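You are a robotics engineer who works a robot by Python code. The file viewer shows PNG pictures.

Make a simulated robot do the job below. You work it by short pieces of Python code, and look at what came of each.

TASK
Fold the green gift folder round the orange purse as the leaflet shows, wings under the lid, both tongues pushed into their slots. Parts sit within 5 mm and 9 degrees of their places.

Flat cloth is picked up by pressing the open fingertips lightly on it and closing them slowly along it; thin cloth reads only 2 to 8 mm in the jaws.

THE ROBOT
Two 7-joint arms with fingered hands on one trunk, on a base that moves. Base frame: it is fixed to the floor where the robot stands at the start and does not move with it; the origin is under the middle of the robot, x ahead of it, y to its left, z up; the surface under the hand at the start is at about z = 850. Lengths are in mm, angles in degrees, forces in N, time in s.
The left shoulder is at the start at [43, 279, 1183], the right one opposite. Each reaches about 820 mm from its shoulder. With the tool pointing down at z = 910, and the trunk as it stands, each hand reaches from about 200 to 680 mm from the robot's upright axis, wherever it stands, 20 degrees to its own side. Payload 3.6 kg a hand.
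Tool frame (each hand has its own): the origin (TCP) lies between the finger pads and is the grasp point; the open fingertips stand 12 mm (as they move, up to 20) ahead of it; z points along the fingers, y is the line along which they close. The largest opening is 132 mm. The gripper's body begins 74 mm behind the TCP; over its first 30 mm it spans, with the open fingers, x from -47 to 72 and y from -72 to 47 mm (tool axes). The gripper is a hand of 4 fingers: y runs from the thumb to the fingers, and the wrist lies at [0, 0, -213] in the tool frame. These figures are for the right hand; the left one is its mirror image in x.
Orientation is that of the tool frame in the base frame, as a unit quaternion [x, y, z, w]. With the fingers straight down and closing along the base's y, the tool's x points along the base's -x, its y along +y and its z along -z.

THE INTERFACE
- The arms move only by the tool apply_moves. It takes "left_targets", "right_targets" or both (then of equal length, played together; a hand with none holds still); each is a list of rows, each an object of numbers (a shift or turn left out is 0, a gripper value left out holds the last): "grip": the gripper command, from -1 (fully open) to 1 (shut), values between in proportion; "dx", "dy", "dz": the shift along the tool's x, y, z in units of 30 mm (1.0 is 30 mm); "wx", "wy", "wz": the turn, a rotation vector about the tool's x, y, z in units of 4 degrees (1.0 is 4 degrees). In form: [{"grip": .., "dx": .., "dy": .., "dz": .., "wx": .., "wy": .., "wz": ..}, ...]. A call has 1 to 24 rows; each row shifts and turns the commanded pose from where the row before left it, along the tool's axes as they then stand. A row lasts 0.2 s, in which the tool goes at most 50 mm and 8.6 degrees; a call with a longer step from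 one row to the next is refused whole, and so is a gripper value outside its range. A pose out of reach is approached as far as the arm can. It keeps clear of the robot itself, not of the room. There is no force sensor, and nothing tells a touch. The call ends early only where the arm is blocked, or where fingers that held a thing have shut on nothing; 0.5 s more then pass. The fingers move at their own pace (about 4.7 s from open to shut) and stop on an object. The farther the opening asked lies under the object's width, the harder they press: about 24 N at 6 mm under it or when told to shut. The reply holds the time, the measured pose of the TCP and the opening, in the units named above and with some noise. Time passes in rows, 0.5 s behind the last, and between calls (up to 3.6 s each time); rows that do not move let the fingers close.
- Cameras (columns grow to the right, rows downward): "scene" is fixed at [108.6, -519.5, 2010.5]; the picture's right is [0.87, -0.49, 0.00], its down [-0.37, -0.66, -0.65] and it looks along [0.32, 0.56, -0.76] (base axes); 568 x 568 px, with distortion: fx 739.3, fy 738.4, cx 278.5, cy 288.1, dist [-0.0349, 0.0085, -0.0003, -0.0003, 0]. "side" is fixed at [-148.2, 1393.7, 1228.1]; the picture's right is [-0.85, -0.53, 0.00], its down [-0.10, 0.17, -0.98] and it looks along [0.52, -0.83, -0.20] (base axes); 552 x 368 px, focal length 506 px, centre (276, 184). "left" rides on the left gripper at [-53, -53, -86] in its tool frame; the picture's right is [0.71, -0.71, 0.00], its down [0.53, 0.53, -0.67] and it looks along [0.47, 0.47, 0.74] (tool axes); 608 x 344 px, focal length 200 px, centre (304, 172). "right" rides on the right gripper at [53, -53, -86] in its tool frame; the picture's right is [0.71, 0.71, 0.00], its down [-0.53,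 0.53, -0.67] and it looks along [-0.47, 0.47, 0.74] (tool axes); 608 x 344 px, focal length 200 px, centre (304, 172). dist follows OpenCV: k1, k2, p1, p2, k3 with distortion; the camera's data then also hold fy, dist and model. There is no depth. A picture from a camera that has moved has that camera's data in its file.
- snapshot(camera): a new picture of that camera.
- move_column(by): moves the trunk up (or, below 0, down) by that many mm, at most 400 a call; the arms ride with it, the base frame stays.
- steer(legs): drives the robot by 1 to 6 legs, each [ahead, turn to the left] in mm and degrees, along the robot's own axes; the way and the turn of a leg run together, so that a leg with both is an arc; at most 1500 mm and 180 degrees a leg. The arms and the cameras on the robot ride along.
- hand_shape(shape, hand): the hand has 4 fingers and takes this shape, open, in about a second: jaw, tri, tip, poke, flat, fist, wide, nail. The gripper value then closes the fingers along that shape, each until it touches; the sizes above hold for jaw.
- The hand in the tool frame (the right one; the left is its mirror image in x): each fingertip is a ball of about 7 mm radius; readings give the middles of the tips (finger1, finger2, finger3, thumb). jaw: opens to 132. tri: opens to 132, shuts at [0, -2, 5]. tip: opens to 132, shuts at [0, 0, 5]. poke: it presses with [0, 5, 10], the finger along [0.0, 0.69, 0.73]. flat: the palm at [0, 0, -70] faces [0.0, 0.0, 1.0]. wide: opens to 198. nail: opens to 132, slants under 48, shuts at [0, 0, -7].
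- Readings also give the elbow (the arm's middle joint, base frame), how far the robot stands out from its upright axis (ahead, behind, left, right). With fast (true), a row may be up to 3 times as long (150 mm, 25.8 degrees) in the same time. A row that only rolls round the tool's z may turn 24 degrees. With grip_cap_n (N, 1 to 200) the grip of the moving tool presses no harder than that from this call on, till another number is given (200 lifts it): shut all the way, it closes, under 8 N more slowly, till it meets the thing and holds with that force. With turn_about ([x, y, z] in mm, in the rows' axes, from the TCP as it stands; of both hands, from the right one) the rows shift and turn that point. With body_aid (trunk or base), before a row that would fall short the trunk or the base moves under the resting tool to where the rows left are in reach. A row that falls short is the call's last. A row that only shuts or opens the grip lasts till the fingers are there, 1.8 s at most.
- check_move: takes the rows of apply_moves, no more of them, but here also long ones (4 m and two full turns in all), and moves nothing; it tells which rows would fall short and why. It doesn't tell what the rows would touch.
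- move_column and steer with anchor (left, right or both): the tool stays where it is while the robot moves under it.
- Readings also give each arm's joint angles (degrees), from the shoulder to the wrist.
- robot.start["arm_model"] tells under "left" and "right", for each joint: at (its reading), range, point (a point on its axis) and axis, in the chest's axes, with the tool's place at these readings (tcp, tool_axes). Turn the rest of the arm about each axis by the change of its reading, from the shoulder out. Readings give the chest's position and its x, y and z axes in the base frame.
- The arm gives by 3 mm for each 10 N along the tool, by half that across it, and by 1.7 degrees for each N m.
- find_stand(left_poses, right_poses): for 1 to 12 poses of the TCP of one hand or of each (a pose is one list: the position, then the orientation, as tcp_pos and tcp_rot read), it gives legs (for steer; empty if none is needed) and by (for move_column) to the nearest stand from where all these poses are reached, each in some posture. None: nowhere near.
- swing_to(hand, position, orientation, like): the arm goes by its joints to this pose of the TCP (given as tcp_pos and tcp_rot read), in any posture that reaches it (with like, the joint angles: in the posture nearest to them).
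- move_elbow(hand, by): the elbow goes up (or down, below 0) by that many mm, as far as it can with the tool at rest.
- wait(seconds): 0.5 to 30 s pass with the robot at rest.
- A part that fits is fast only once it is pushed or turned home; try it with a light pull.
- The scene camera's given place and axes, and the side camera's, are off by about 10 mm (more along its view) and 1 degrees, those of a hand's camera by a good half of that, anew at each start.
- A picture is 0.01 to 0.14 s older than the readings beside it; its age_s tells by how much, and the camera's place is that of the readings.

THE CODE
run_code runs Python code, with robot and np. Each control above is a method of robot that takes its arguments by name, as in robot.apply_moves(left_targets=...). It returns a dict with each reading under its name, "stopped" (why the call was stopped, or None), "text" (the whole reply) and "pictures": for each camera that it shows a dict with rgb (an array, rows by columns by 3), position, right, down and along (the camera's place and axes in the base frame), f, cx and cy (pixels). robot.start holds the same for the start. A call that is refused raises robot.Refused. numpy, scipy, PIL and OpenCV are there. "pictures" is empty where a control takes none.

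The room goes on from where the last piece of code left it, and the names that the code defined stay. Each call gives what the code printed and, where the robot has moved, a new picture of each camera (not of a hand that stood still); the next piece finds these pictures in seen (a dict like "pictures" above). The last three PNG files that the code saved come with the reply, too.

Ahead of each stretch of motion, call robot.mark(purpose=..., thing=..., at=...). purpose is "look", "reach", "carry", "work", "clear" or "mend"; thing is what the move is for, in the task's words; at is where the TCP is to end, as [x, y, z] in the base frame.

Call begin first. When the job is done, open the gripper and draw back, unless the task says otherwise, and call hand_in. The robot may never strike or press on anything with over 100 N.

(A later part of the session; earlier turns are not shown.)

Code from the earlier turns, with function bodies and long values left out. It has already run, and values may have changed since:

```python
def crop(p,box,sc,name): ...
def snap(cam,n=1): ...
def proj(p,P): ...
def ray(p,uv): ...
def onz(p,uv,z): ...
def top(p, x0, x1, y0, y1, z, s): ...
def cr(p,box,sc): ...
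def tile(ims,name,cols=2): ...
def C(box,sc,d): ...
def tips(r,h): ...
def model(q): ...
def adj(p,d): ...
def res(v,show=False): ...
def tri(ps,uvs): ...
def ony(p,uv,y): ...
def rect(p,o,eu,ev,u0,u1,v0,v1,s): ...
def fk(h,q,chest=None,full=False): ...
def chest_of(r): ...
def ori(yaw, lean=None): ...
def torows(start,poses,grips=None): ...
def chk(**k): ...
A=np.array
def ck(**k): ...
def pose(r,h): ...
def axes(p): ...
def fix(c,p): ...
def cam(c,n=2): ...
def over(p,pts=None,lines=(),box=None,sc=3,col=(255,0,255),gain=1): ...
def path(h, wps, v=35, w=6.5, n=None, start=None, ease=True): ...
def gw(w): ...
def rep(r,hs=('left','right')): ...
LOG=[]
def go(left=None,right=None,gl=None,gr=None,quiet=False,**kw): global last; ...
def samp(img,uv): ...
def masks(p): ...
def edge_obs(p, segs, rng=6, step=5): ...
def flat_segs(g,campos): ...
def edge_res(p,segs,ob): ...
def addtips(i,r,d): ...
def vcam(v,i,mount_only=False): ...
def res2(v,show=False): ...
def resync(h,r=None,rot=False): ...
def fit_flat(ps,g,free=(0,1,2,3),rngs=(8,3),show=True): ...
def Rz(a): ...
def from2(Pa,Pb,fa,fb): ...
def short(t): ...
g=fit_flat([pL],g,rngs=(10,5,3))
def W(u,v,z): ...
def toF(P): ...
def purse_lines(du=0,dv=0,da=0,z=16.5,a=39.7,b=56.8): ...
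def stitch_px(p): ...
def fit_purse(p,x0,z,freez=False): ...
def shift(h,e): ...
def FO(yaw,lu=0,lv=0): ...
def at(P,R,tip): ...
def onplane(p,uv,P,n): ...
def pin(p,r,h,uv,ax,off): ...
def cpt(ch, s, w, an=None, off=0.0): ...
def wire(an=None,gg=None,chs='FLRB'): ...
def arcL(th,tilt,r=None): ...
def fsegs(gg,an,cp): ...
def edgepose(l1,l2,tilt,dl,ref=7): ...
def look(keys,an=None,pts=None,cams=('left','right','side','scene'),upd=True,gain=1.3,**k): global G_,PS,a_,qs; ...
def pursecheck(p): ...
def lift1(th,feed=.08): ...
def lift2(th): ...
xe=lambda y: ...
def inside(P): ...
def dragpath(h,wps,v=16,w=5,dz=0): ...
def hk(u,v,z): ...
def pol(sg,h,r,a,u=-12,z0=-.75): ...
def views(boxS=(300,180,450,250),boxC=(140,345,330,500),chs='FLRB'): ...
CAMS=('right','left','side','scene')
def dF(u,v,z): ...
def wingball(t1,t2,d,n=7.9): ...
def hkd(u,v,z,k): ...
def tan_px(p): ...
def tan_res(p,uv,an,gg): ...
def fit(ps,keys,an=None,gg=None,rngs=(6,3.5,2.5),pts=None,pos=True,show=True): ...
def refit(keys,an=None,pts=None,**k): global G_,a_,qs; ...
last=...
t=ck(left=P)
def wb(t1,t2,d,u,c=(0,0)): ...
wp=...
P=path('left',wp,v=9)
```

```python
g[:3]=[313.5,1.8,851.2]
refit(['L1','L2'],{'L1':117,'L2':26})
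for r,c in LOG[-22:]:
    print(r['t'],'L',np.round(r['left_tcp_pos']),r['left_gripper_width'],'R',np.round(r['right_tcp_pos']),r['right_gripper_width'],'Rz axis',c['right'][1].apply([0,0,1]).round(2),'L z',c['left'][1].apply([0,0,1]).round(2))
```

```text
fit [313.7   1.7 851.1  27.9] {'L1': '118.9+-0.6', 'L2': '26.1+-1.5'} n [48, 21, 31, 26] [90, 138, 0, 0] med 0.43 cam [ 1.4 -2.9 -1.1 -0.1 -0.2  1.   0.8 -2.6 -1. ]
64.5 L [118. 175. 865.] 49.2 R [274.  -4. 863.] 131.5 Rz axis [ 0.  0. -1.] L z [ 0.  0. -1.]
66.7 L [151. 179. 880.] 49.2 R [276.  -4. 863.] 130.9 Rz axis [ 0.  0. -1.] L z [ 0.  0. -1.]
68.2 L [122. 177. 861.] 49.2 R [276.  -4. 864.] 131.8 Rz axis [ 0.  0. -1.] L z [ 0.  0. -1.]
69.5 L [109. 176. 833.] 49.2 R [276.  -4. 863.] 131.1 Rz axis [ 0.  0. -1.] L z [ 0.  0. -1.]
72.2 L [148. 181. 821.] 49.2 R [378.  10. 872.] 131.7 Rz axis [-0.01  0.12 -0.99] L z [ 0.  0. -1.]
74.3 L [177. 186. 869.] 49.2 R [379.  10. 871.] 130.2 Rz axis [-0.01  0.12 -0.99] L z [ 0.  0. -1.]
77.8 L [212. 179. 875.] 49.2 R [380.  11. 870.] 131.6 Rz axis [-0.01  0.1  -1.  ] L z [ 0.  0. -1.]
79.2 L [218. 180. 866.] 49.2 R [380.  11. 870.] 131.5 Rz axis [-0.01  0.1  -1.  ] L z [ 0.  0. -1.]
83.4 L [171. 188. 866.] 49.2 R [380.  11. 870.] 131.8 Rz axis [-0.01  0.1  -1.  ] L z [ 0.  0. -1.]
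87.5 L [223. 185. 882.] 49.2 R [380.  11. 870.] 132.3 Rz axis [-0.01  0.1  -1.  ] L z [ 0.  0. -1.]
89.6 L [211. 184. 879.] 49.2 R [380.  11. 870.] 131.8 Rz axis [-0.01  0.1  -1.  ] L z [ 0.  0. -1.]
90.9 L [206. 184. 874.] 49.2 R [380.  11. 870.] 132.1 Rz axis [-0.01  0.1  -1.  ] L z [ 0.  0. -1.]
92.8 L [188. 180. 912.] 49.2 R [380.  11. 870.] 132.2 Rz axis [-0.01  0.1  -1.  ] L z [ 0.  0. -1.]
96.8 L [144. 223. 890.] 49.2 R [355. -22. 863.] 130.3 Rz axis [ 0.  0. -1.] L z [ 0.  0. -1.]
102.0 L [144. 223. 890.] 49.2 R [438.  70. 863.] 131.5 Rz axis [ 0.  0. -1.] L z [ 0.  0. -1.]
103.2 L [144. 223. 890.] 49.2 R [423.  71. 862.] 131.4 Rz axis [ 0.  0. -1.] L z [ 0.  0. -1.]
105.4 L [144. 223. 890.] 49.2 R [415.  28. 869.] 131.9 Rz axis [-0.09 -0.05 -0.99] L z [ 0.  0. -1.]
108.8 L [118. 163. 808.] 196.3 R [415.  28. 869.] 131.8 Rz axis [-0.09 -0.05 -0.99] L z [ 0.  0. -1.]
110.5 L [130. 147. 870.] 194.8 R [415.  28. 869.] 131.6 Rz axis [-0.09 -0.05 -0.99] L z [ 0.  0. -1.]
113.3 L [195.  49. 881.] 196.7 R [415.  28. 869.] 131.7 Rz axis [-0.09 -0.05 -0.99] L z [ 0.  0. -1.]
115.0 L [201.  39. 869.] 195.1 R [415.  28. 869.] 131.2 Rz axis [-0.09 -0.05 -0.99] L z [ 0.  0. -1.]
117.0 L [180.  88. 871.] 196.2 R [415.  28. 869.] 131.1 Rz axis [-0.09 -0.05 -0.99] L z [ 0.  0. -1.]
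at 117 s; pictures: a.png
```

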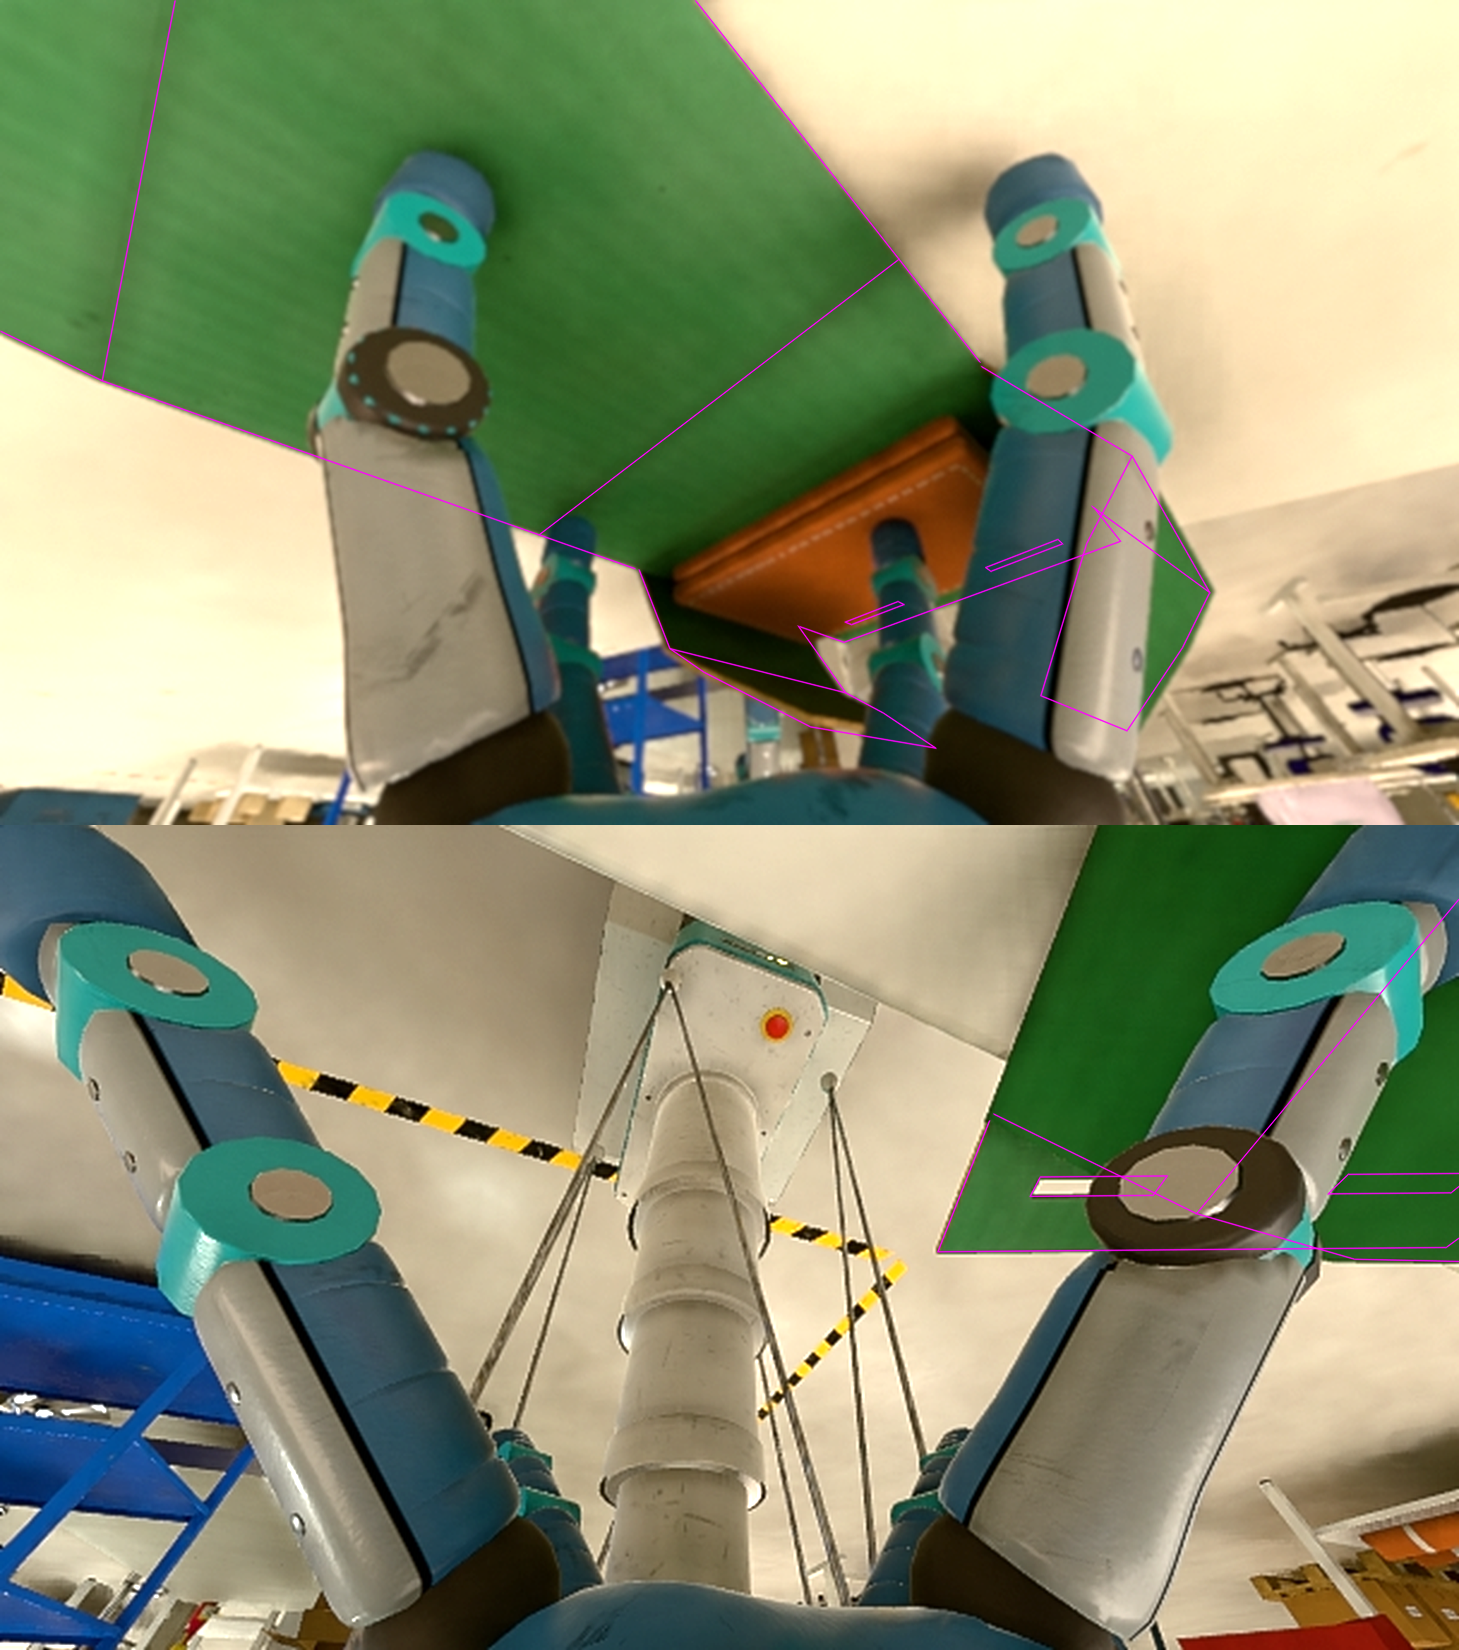

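```python
g[:4]=[313.5,1.8,851.2,28.1]
wp=[hk(-6,58,54),hk(-6,42,70),hk(-5,26,73),hk(-4,14.5,65),hk(-3,12.7,52),hk(-3,17.7,41),hk(-3,26.5,33)]
P=path('left',wp,v=10)
t=ck(left=P); assert t.startswith('every'),t
robot.mark(purpose='mend',thing='left wing of the gift folder',at=[float(x) for x in P[-1][0]])
go(left=P)
print(toF(tips(last,'left')[3]).round(1))
look(['L1','L2'],{'L1':84,'L2':110},cams=CAMS); views((300,170,470,250),(90,340,330,540))
```

```text
left t 120.2 tcp [196.8  54.8 867. ] err [-1.5  0.5  0.1] rot err [-0.1 -0.1 -0.4] w 196.0 [[-104.3, 0.1, -17.6], [0.2, 104.2, -17.1], [104.3, 0.1, -17.2], [0.5, -105.5, -18.8]] q [67.2, 24.3, -73.0, 113.0, -110.8, 94.0, 73.4]
[-4.4 26.2 34.8]
fit [313.9   1.5 850.9  28.1] {'L1': '109.7+-0.7', 'L2': '93.3+-0.6'} n [42, 24, 28, 24] [154, 205, 0, 0] med 0.56 cam [ 2.  -1.4 -1.3  0.2 -0.1  0.7  0.8 -2.4 -1. ]
at 120 s; pictures: scene, left, side, a.png, b.png
```

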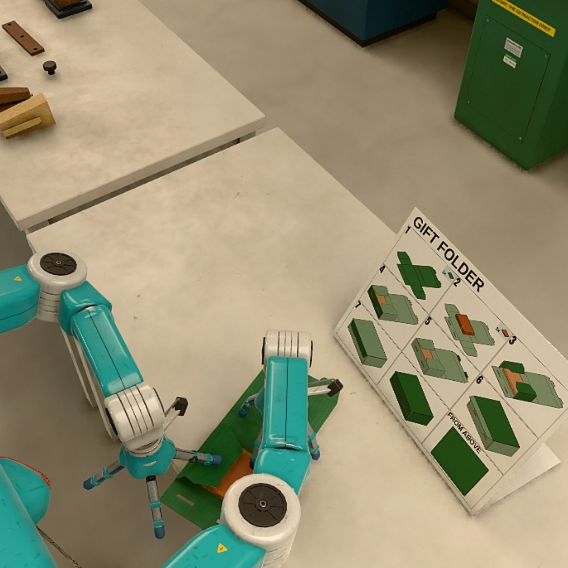

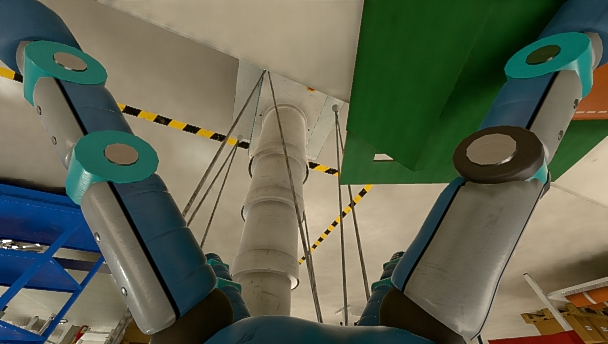

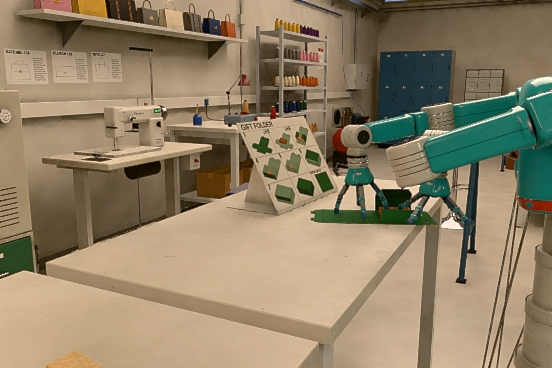

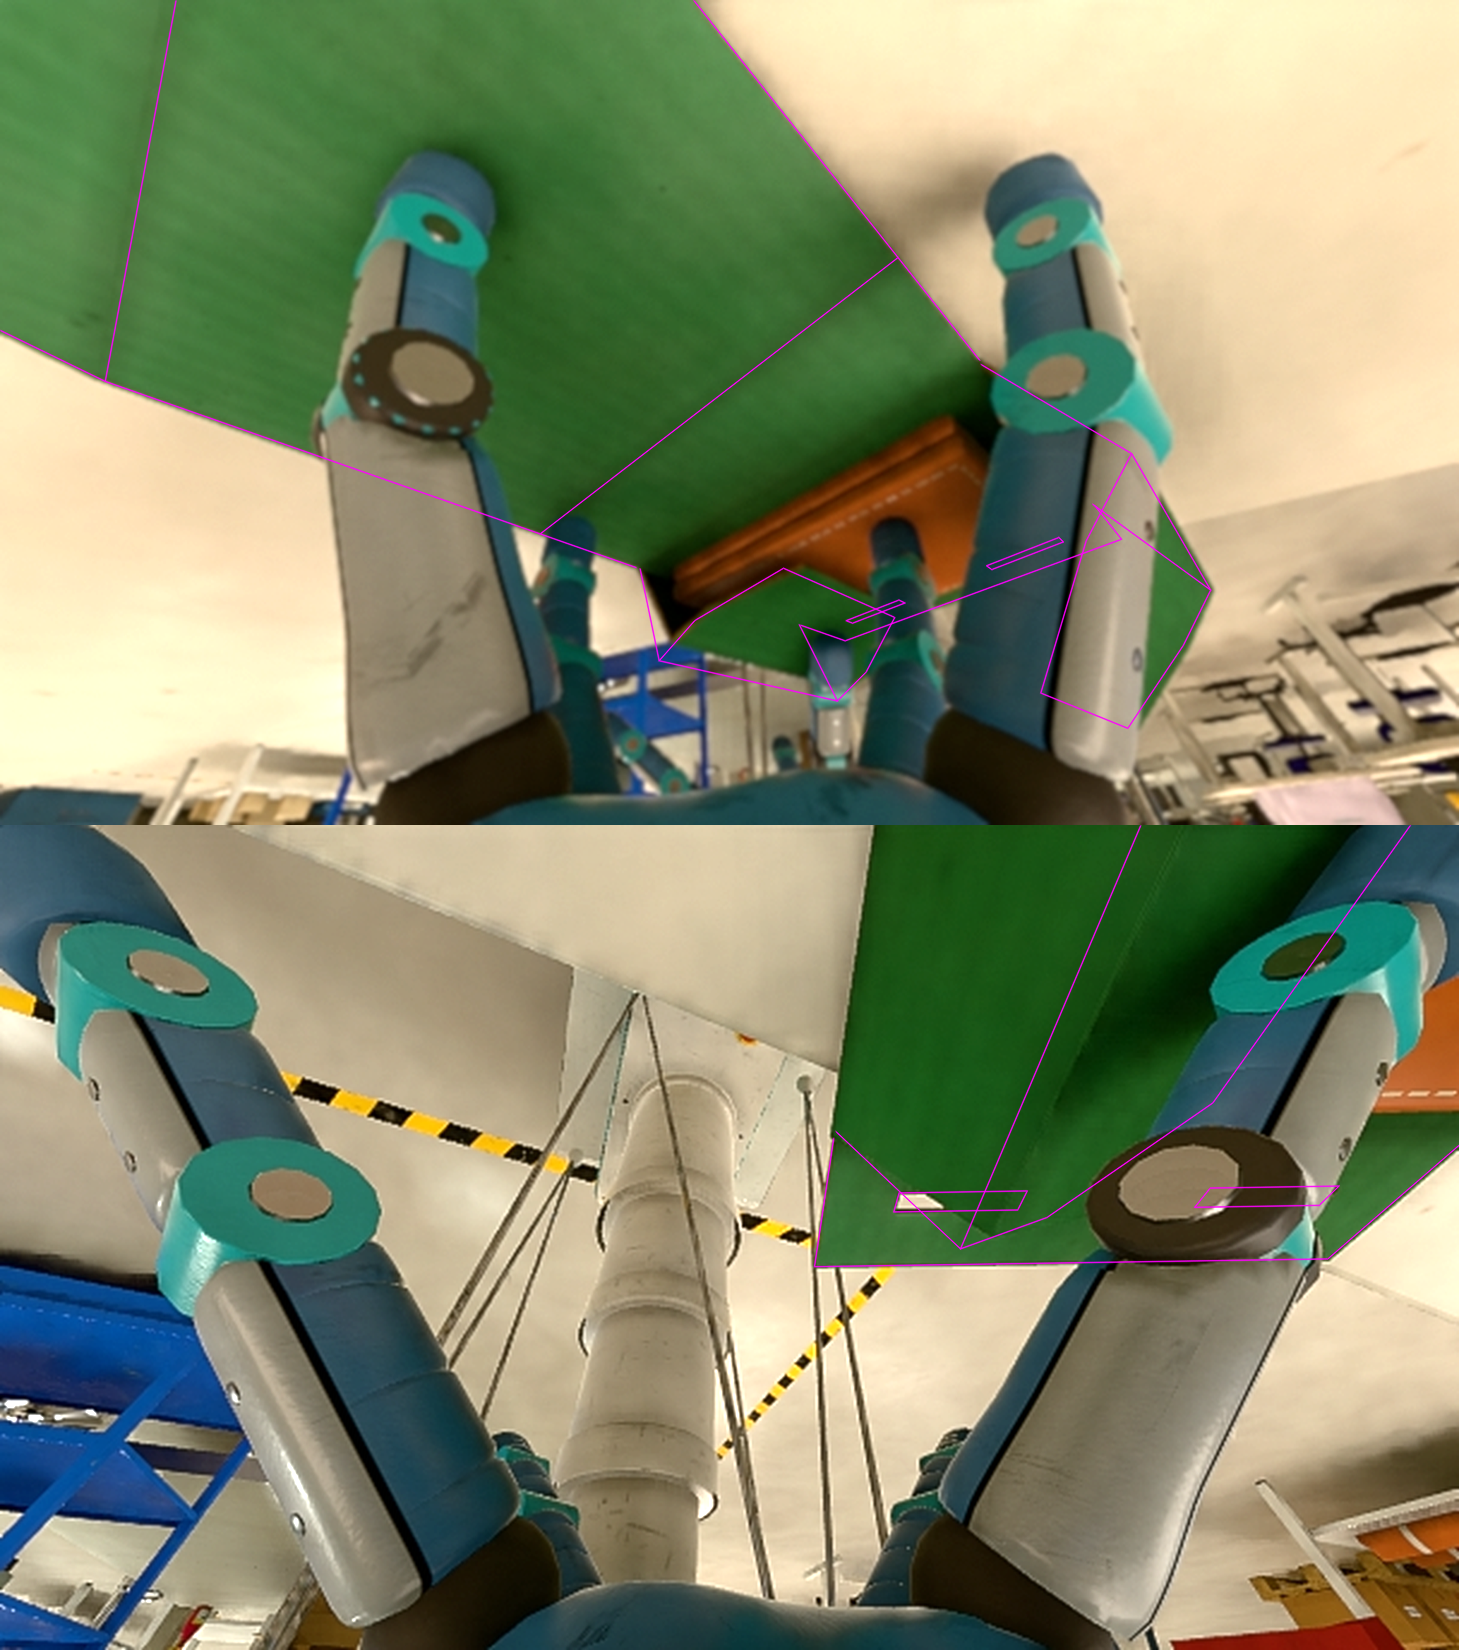

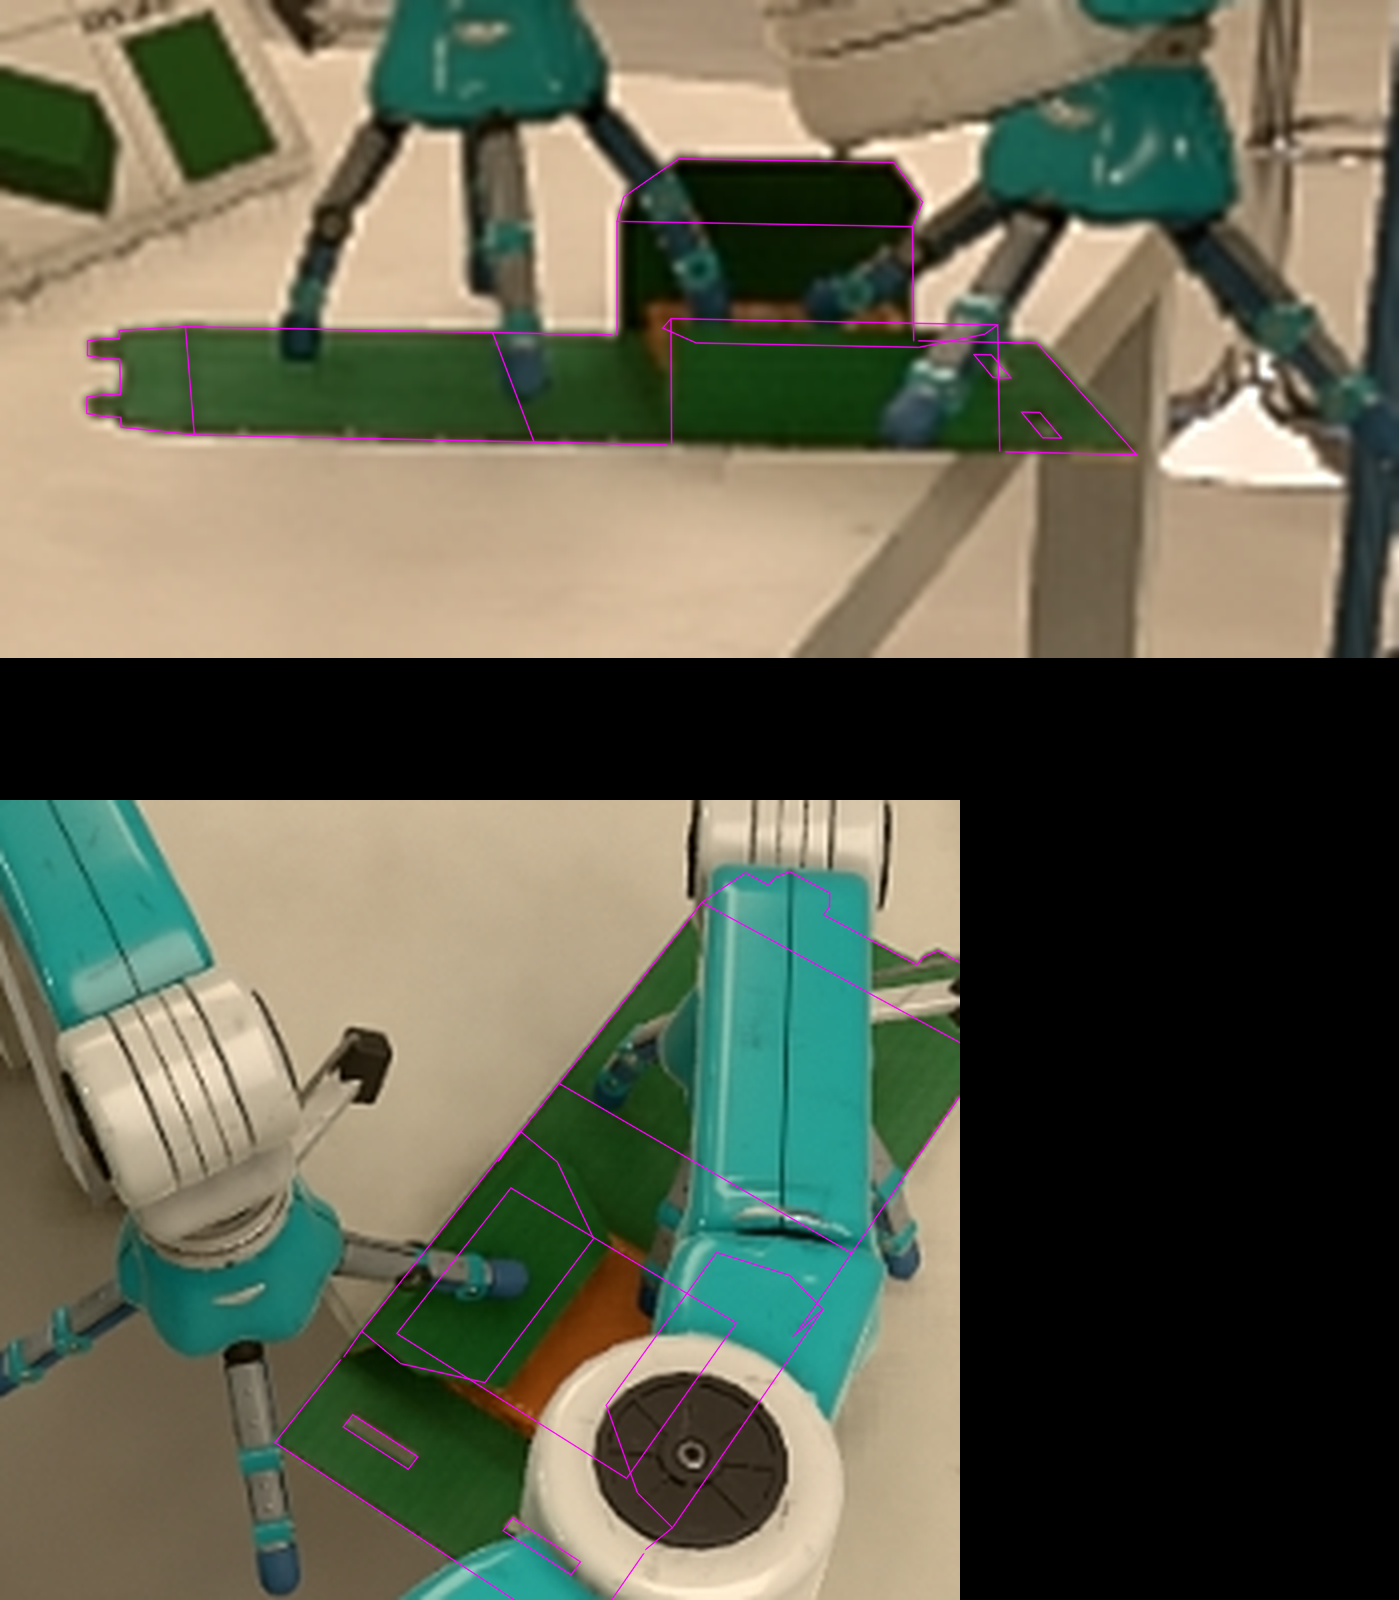

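```python
g[:4]=[313.6,1.6,851.2,28.1]
Rk=ori(118.1); HK=A([104.3,0,-17.3])
wp=[(W(-72,112,46),ori(74)),(W(-66,140,62),ori(79)),(W(-55,172,67),ori(90)),(W(-30,197,67),ori(107)),(W(-10,192,66),ori(116)),wb(78,42,45,-3),wb(90,50,46,0),wb(99,64,46,0),wb(100,80,46,0,(0,-1)),wb(95,97,45,0,(0,-1.5)),wb(86,111,43,0,(0,-1.5))]
P=path('left',wp[:6],v=24,w=7,ease=False)+path('left',wp[6:],v=11,start=wp[5],ease=False)
print(len(P))
for p,R in P: print(toF(p+R.apply(HK)).round(0),toF(p+R.apply([0,-104.6,-17.3])).round(0))
t=ck(left=P[:24]); print(t)
```

```text
17
[-147.   33.   57.] [ 1. 35. 57.]
[-139.   45.   72.] [ 8. 53. 72.]
[-128.   62.   80.] [18. 81. 80.]
[-111.   76.   84.] [ 32. 113.  84.]
[-91.  86.  84.] [ 47. 139.  84.]
[-68.  93.  84.] [ 62. 162.  84.]
[-46.  94.  84.] [ 75. 179.  84.]
[-17.  89.  83.] [ 92. 188.  83.]
[-3. 68. 84.] [102. 173.  84.]
[-1. 58. 82.] [103. 162.  82.]
[-0. 48. 79.] [104. 152.  79.]
[ 0. 39. 74.] [105. 143.  74.]
[ 0. 31. 67.] [105. 135.  67.]
[-0. 25. 59.] [105. 129.  59.]
[-0. 22. 49.] [105. 126.  49.]
[-0. 25. 39.] [105. 130.  39.]
[-0. 35. 35.] [105. 139.  35.]
every row is in reach
at 120 s; pictures: scene, side
```

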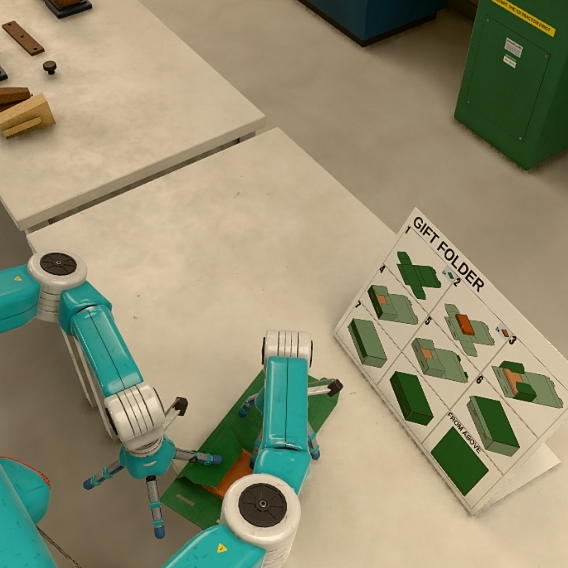

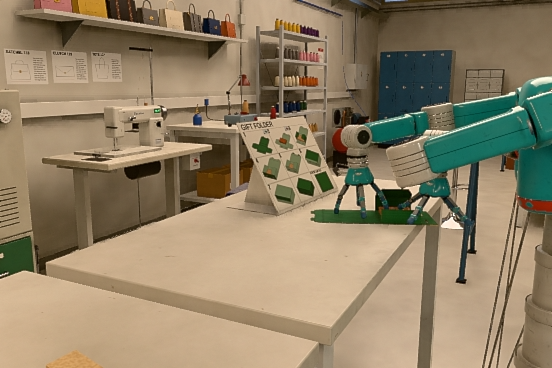

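```python
robot.mark(purpose='mend',thing='left wing of the gift folder',at=[float(x) for x in P[6][0]])
go(left=P[:7])
look(['L1','L2'],{'L1':69,'L2':36},cams=CAMS); views((300,170,470,250),(90,340,330,540))
```

```text
left t 122.1 tcp [195.4 163.1 916.1] err [-0.5  0.9 -2.1] rot err [-0.2  0.3 -0.1] w 195.9 [[-104.3, 0.1, -17.6], [0.2, 104.2, -17.1], [104.3, 0.1, -17.2], [0.5, -105.5, -18.8]] q [62.5, 44.0, -61.5, 126.7, -103.4, 98.7, 100.7]
fit [314.1   1.5 850.9  28.1] {'L1': '69.4+-0.6', 'L2': '35.5+-1.1'} n [49, 31, 26, 38] [178, 149, 0, 0] med 0.44 cam [ 0.2 -1.4  0.7  0.1 -0.1  0.7  0.7 -2.5 -0.9]
at 122 s; pictures: scene, left, side, a.png, b.png
```

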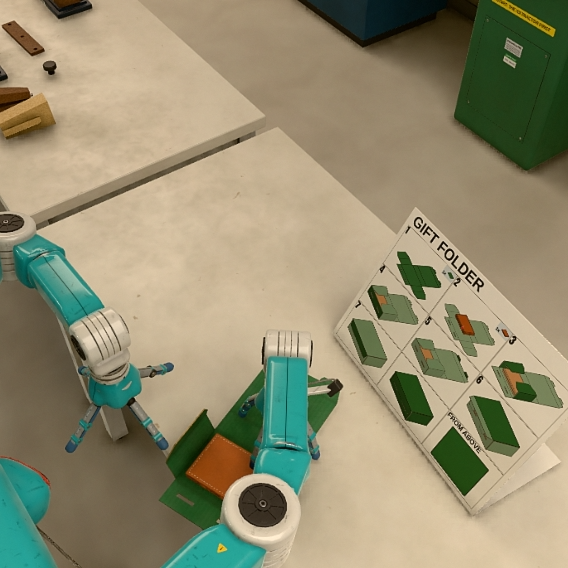

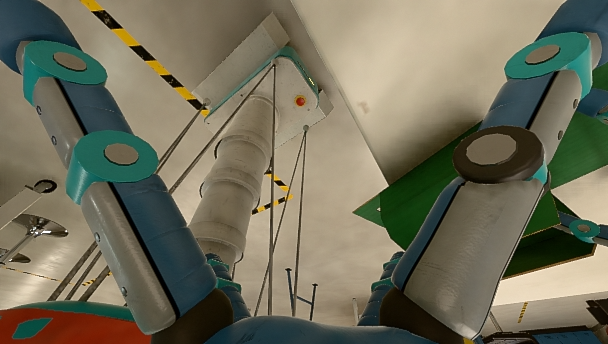

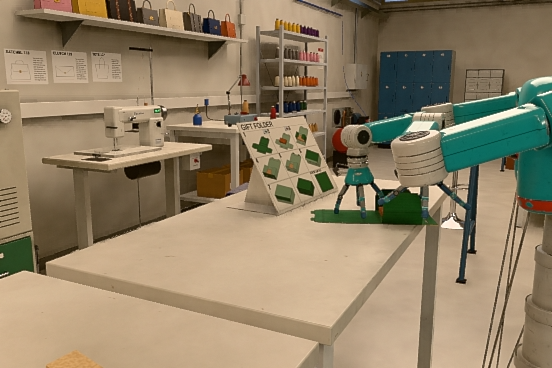

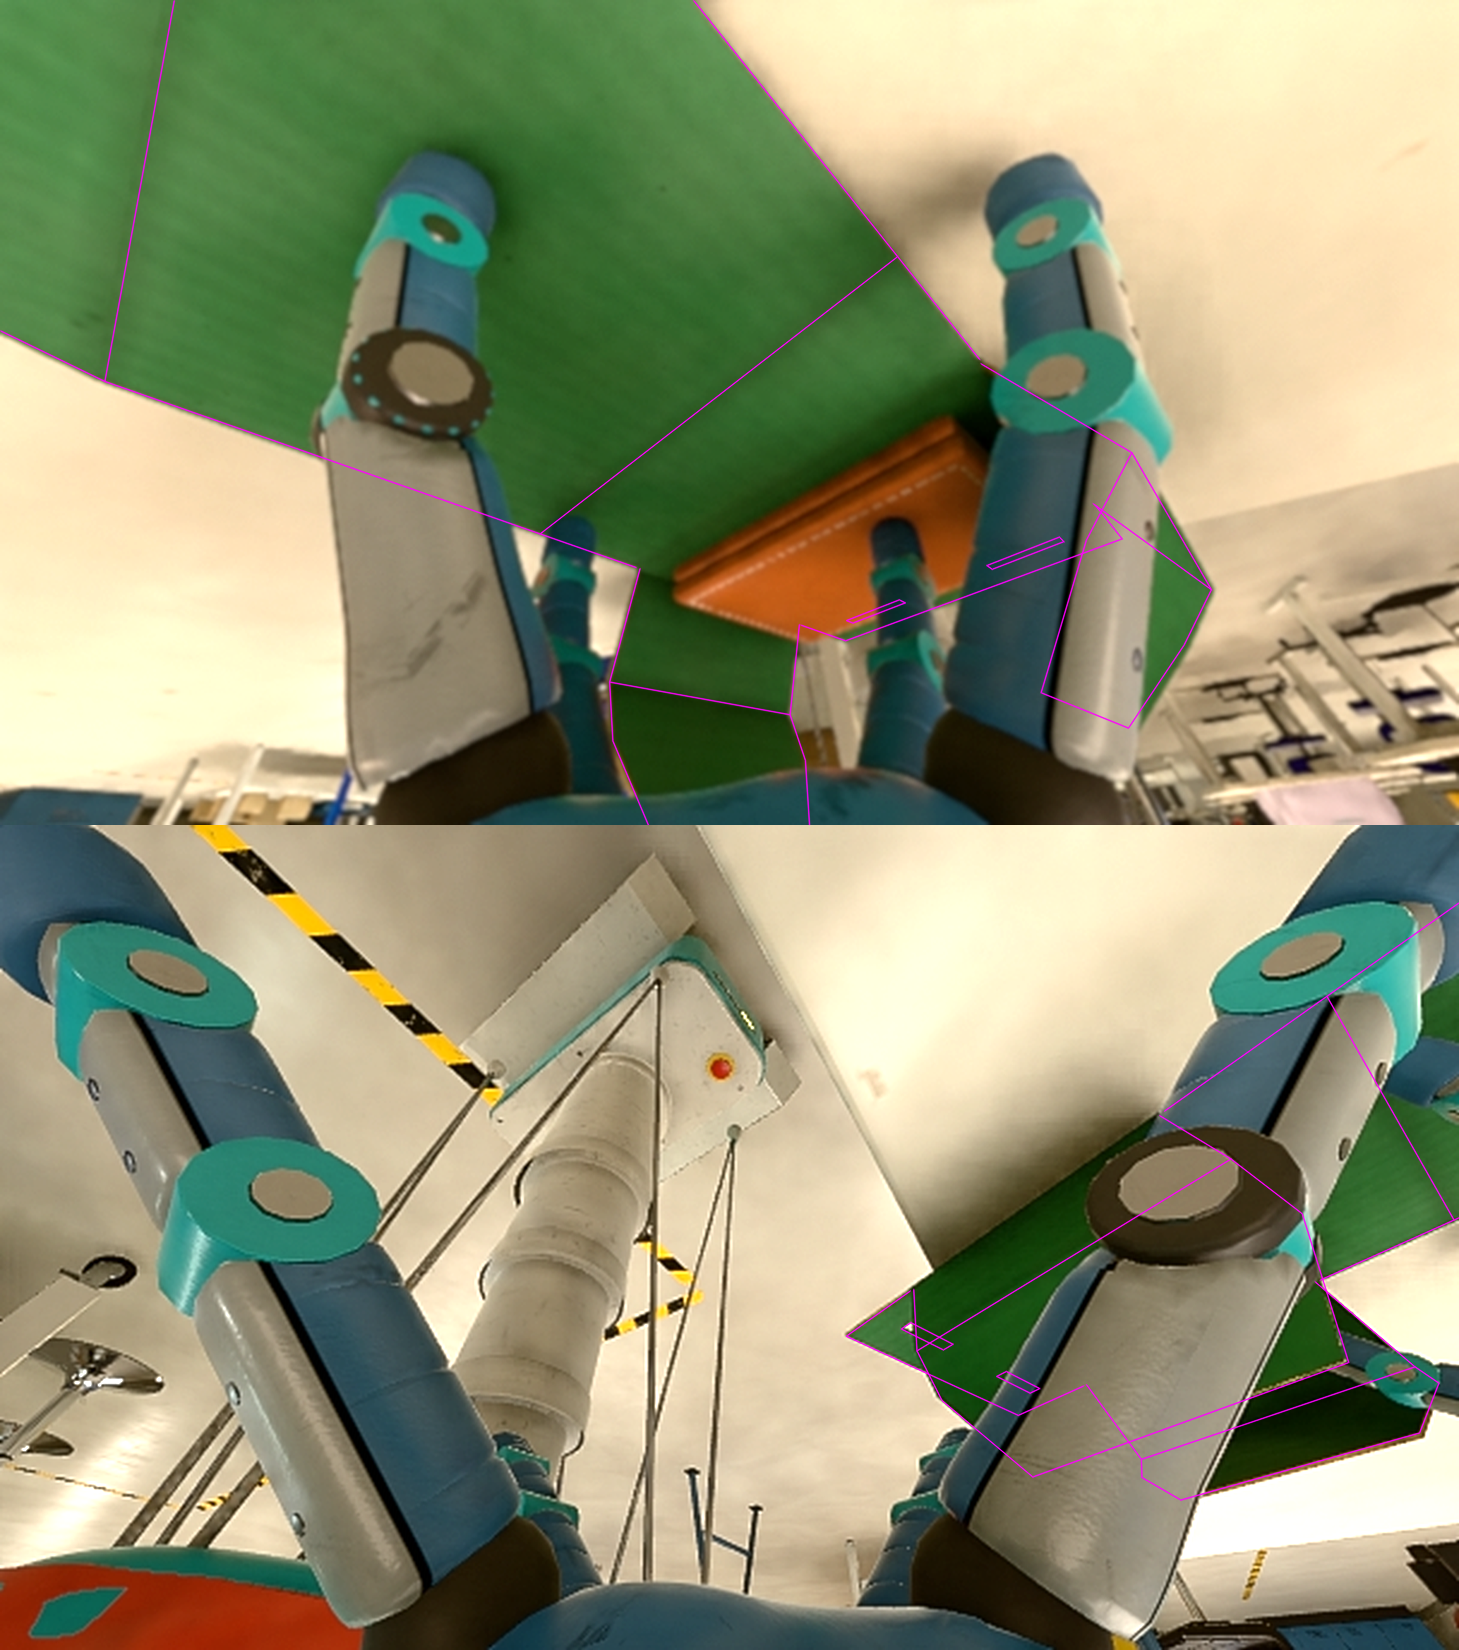

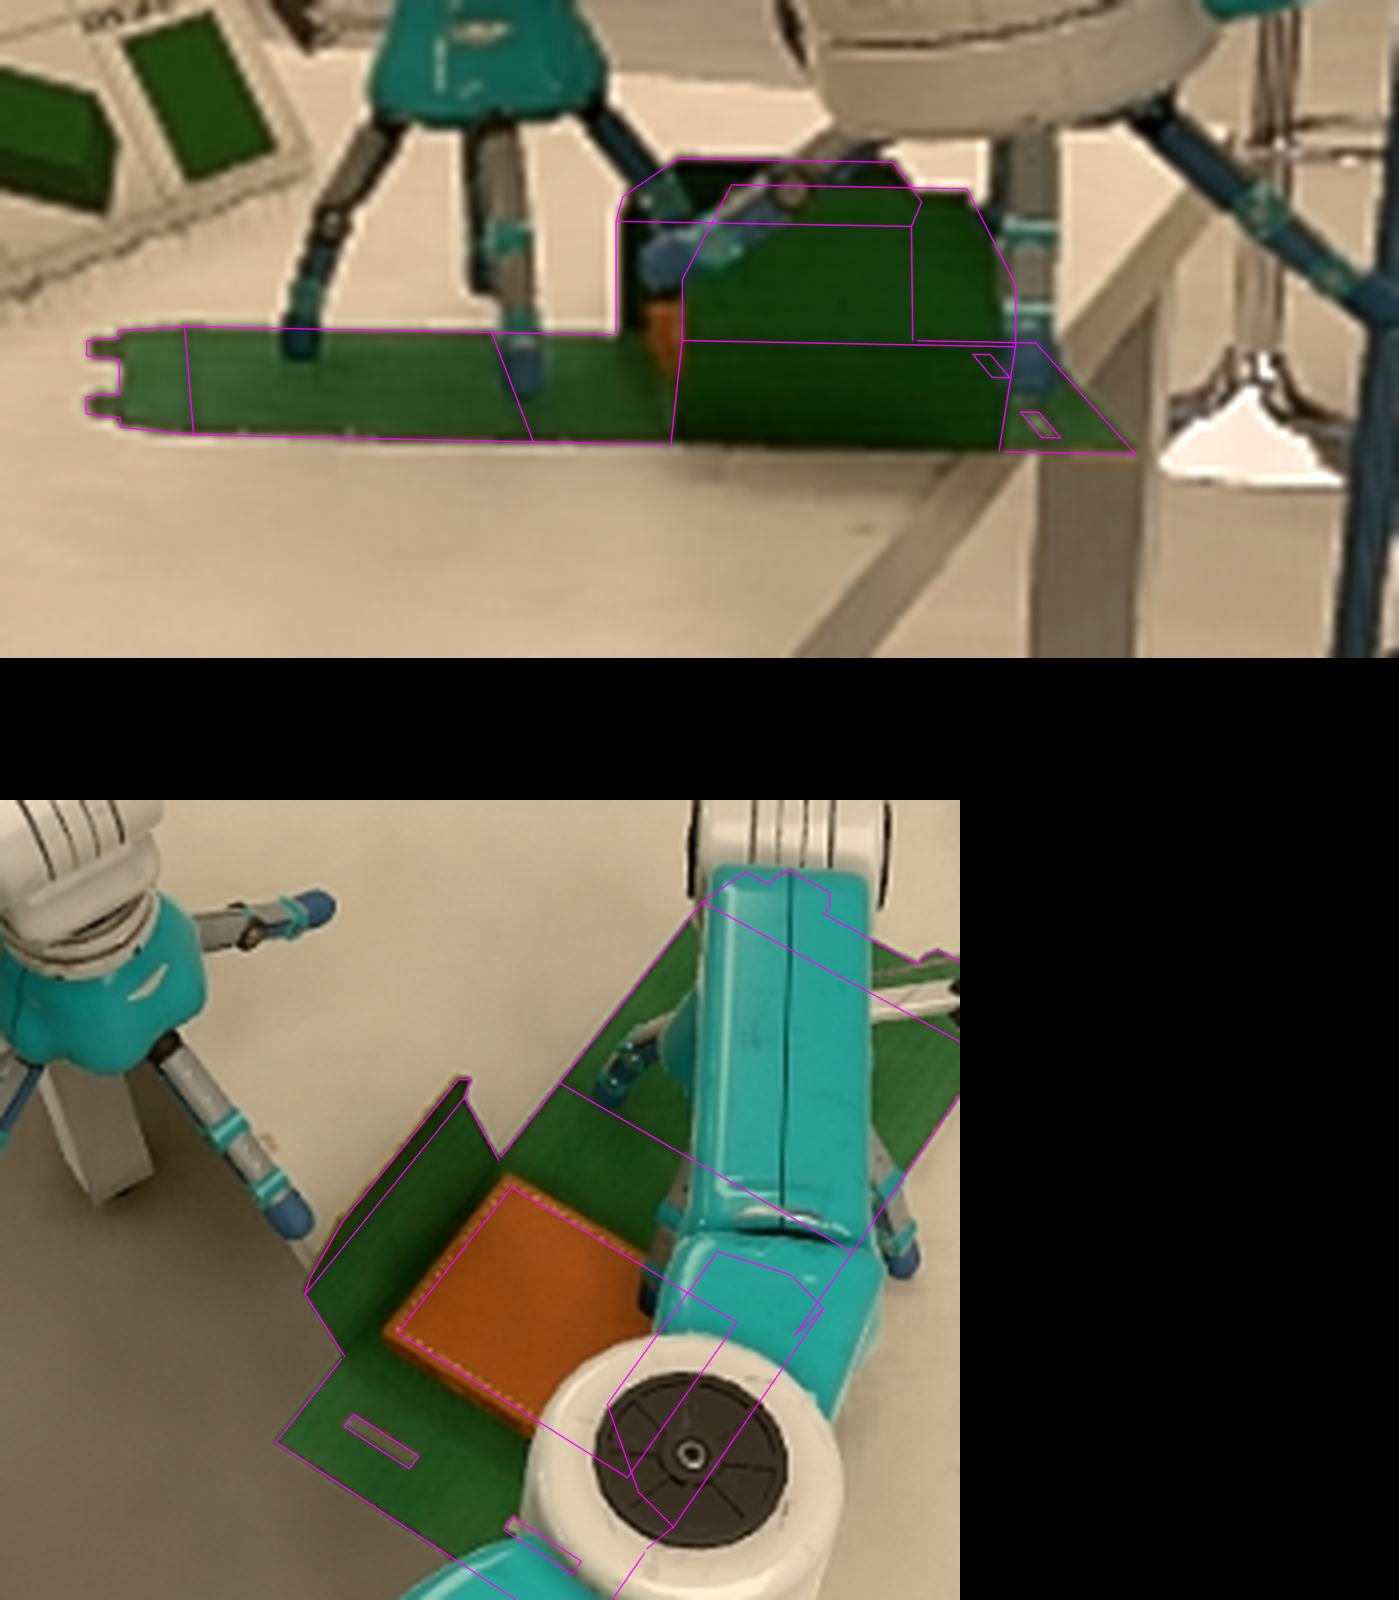

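```python
g[:4]=[314,1.5,851.2,28.1]
Rk=FO(90,lv=-12); HK=A([104.3,0,-17.3])
wp=[at(W(-22,92,84),FO(84,lv=-6),HK),wb(78,42,45,-4),wb(90,50,46,0),wb(99,64,46,0),wb(100,80,46,0,(0,-1)),wb(95,97,45,0,(0,-1.5))]
P=path('left',wp[:2],v=20,w=6,ease=False)+path('left',wp[2:],v=11,start=wp[1],ease=False)
t=ck(left=P); print(t,len(P))
if t.startswith('every'):
    robot.mark(purpose='work',thing='left wing of the gift folder',at=[float(x) for x in P[-1][0]])
    go(left=P)
    print(toF(tips(last,'left')[2]).round(1),wingball(95,97,45))
    look(['L1','L2'],{'L1':100,'L2':93},cams=CAMS); views((300,170,470,250),(90,340,330,540))
```

```text
every row is in reach 10
left t 124.6 tcp [252.8 117.  896. ] err [ 0.7 -0.5  1.6] rot err [-0.1 -0.2 -0.1] w 196.5 [[-104.3, 0.1, -17.6], [0.2, 104.2, -17.1], [104.0, -0.3, -19.0], [0.5, -105.5, -18.8]] q [78.3, 29.3, -77.2, 100.7, -96.4, 96.2, 106.5]
[ 0.6 25.  42. ] (np.float64(25.836736542742976), np.float64(39.959614627897075))
fit [313.8   2.6 851.   27.9] {'L1': '120.2+-1.4', 'L2': '66.1+-2.5'} n [46, 58, 25, 25] [125, 54, 0, 0] med 0.44 cam [ 2.1  0.5  0.5  0.2 -0.   0.5  0.7 -1.9 -0.7]
at 125 s; pictures: scene, left, side, a.png, b.png
```

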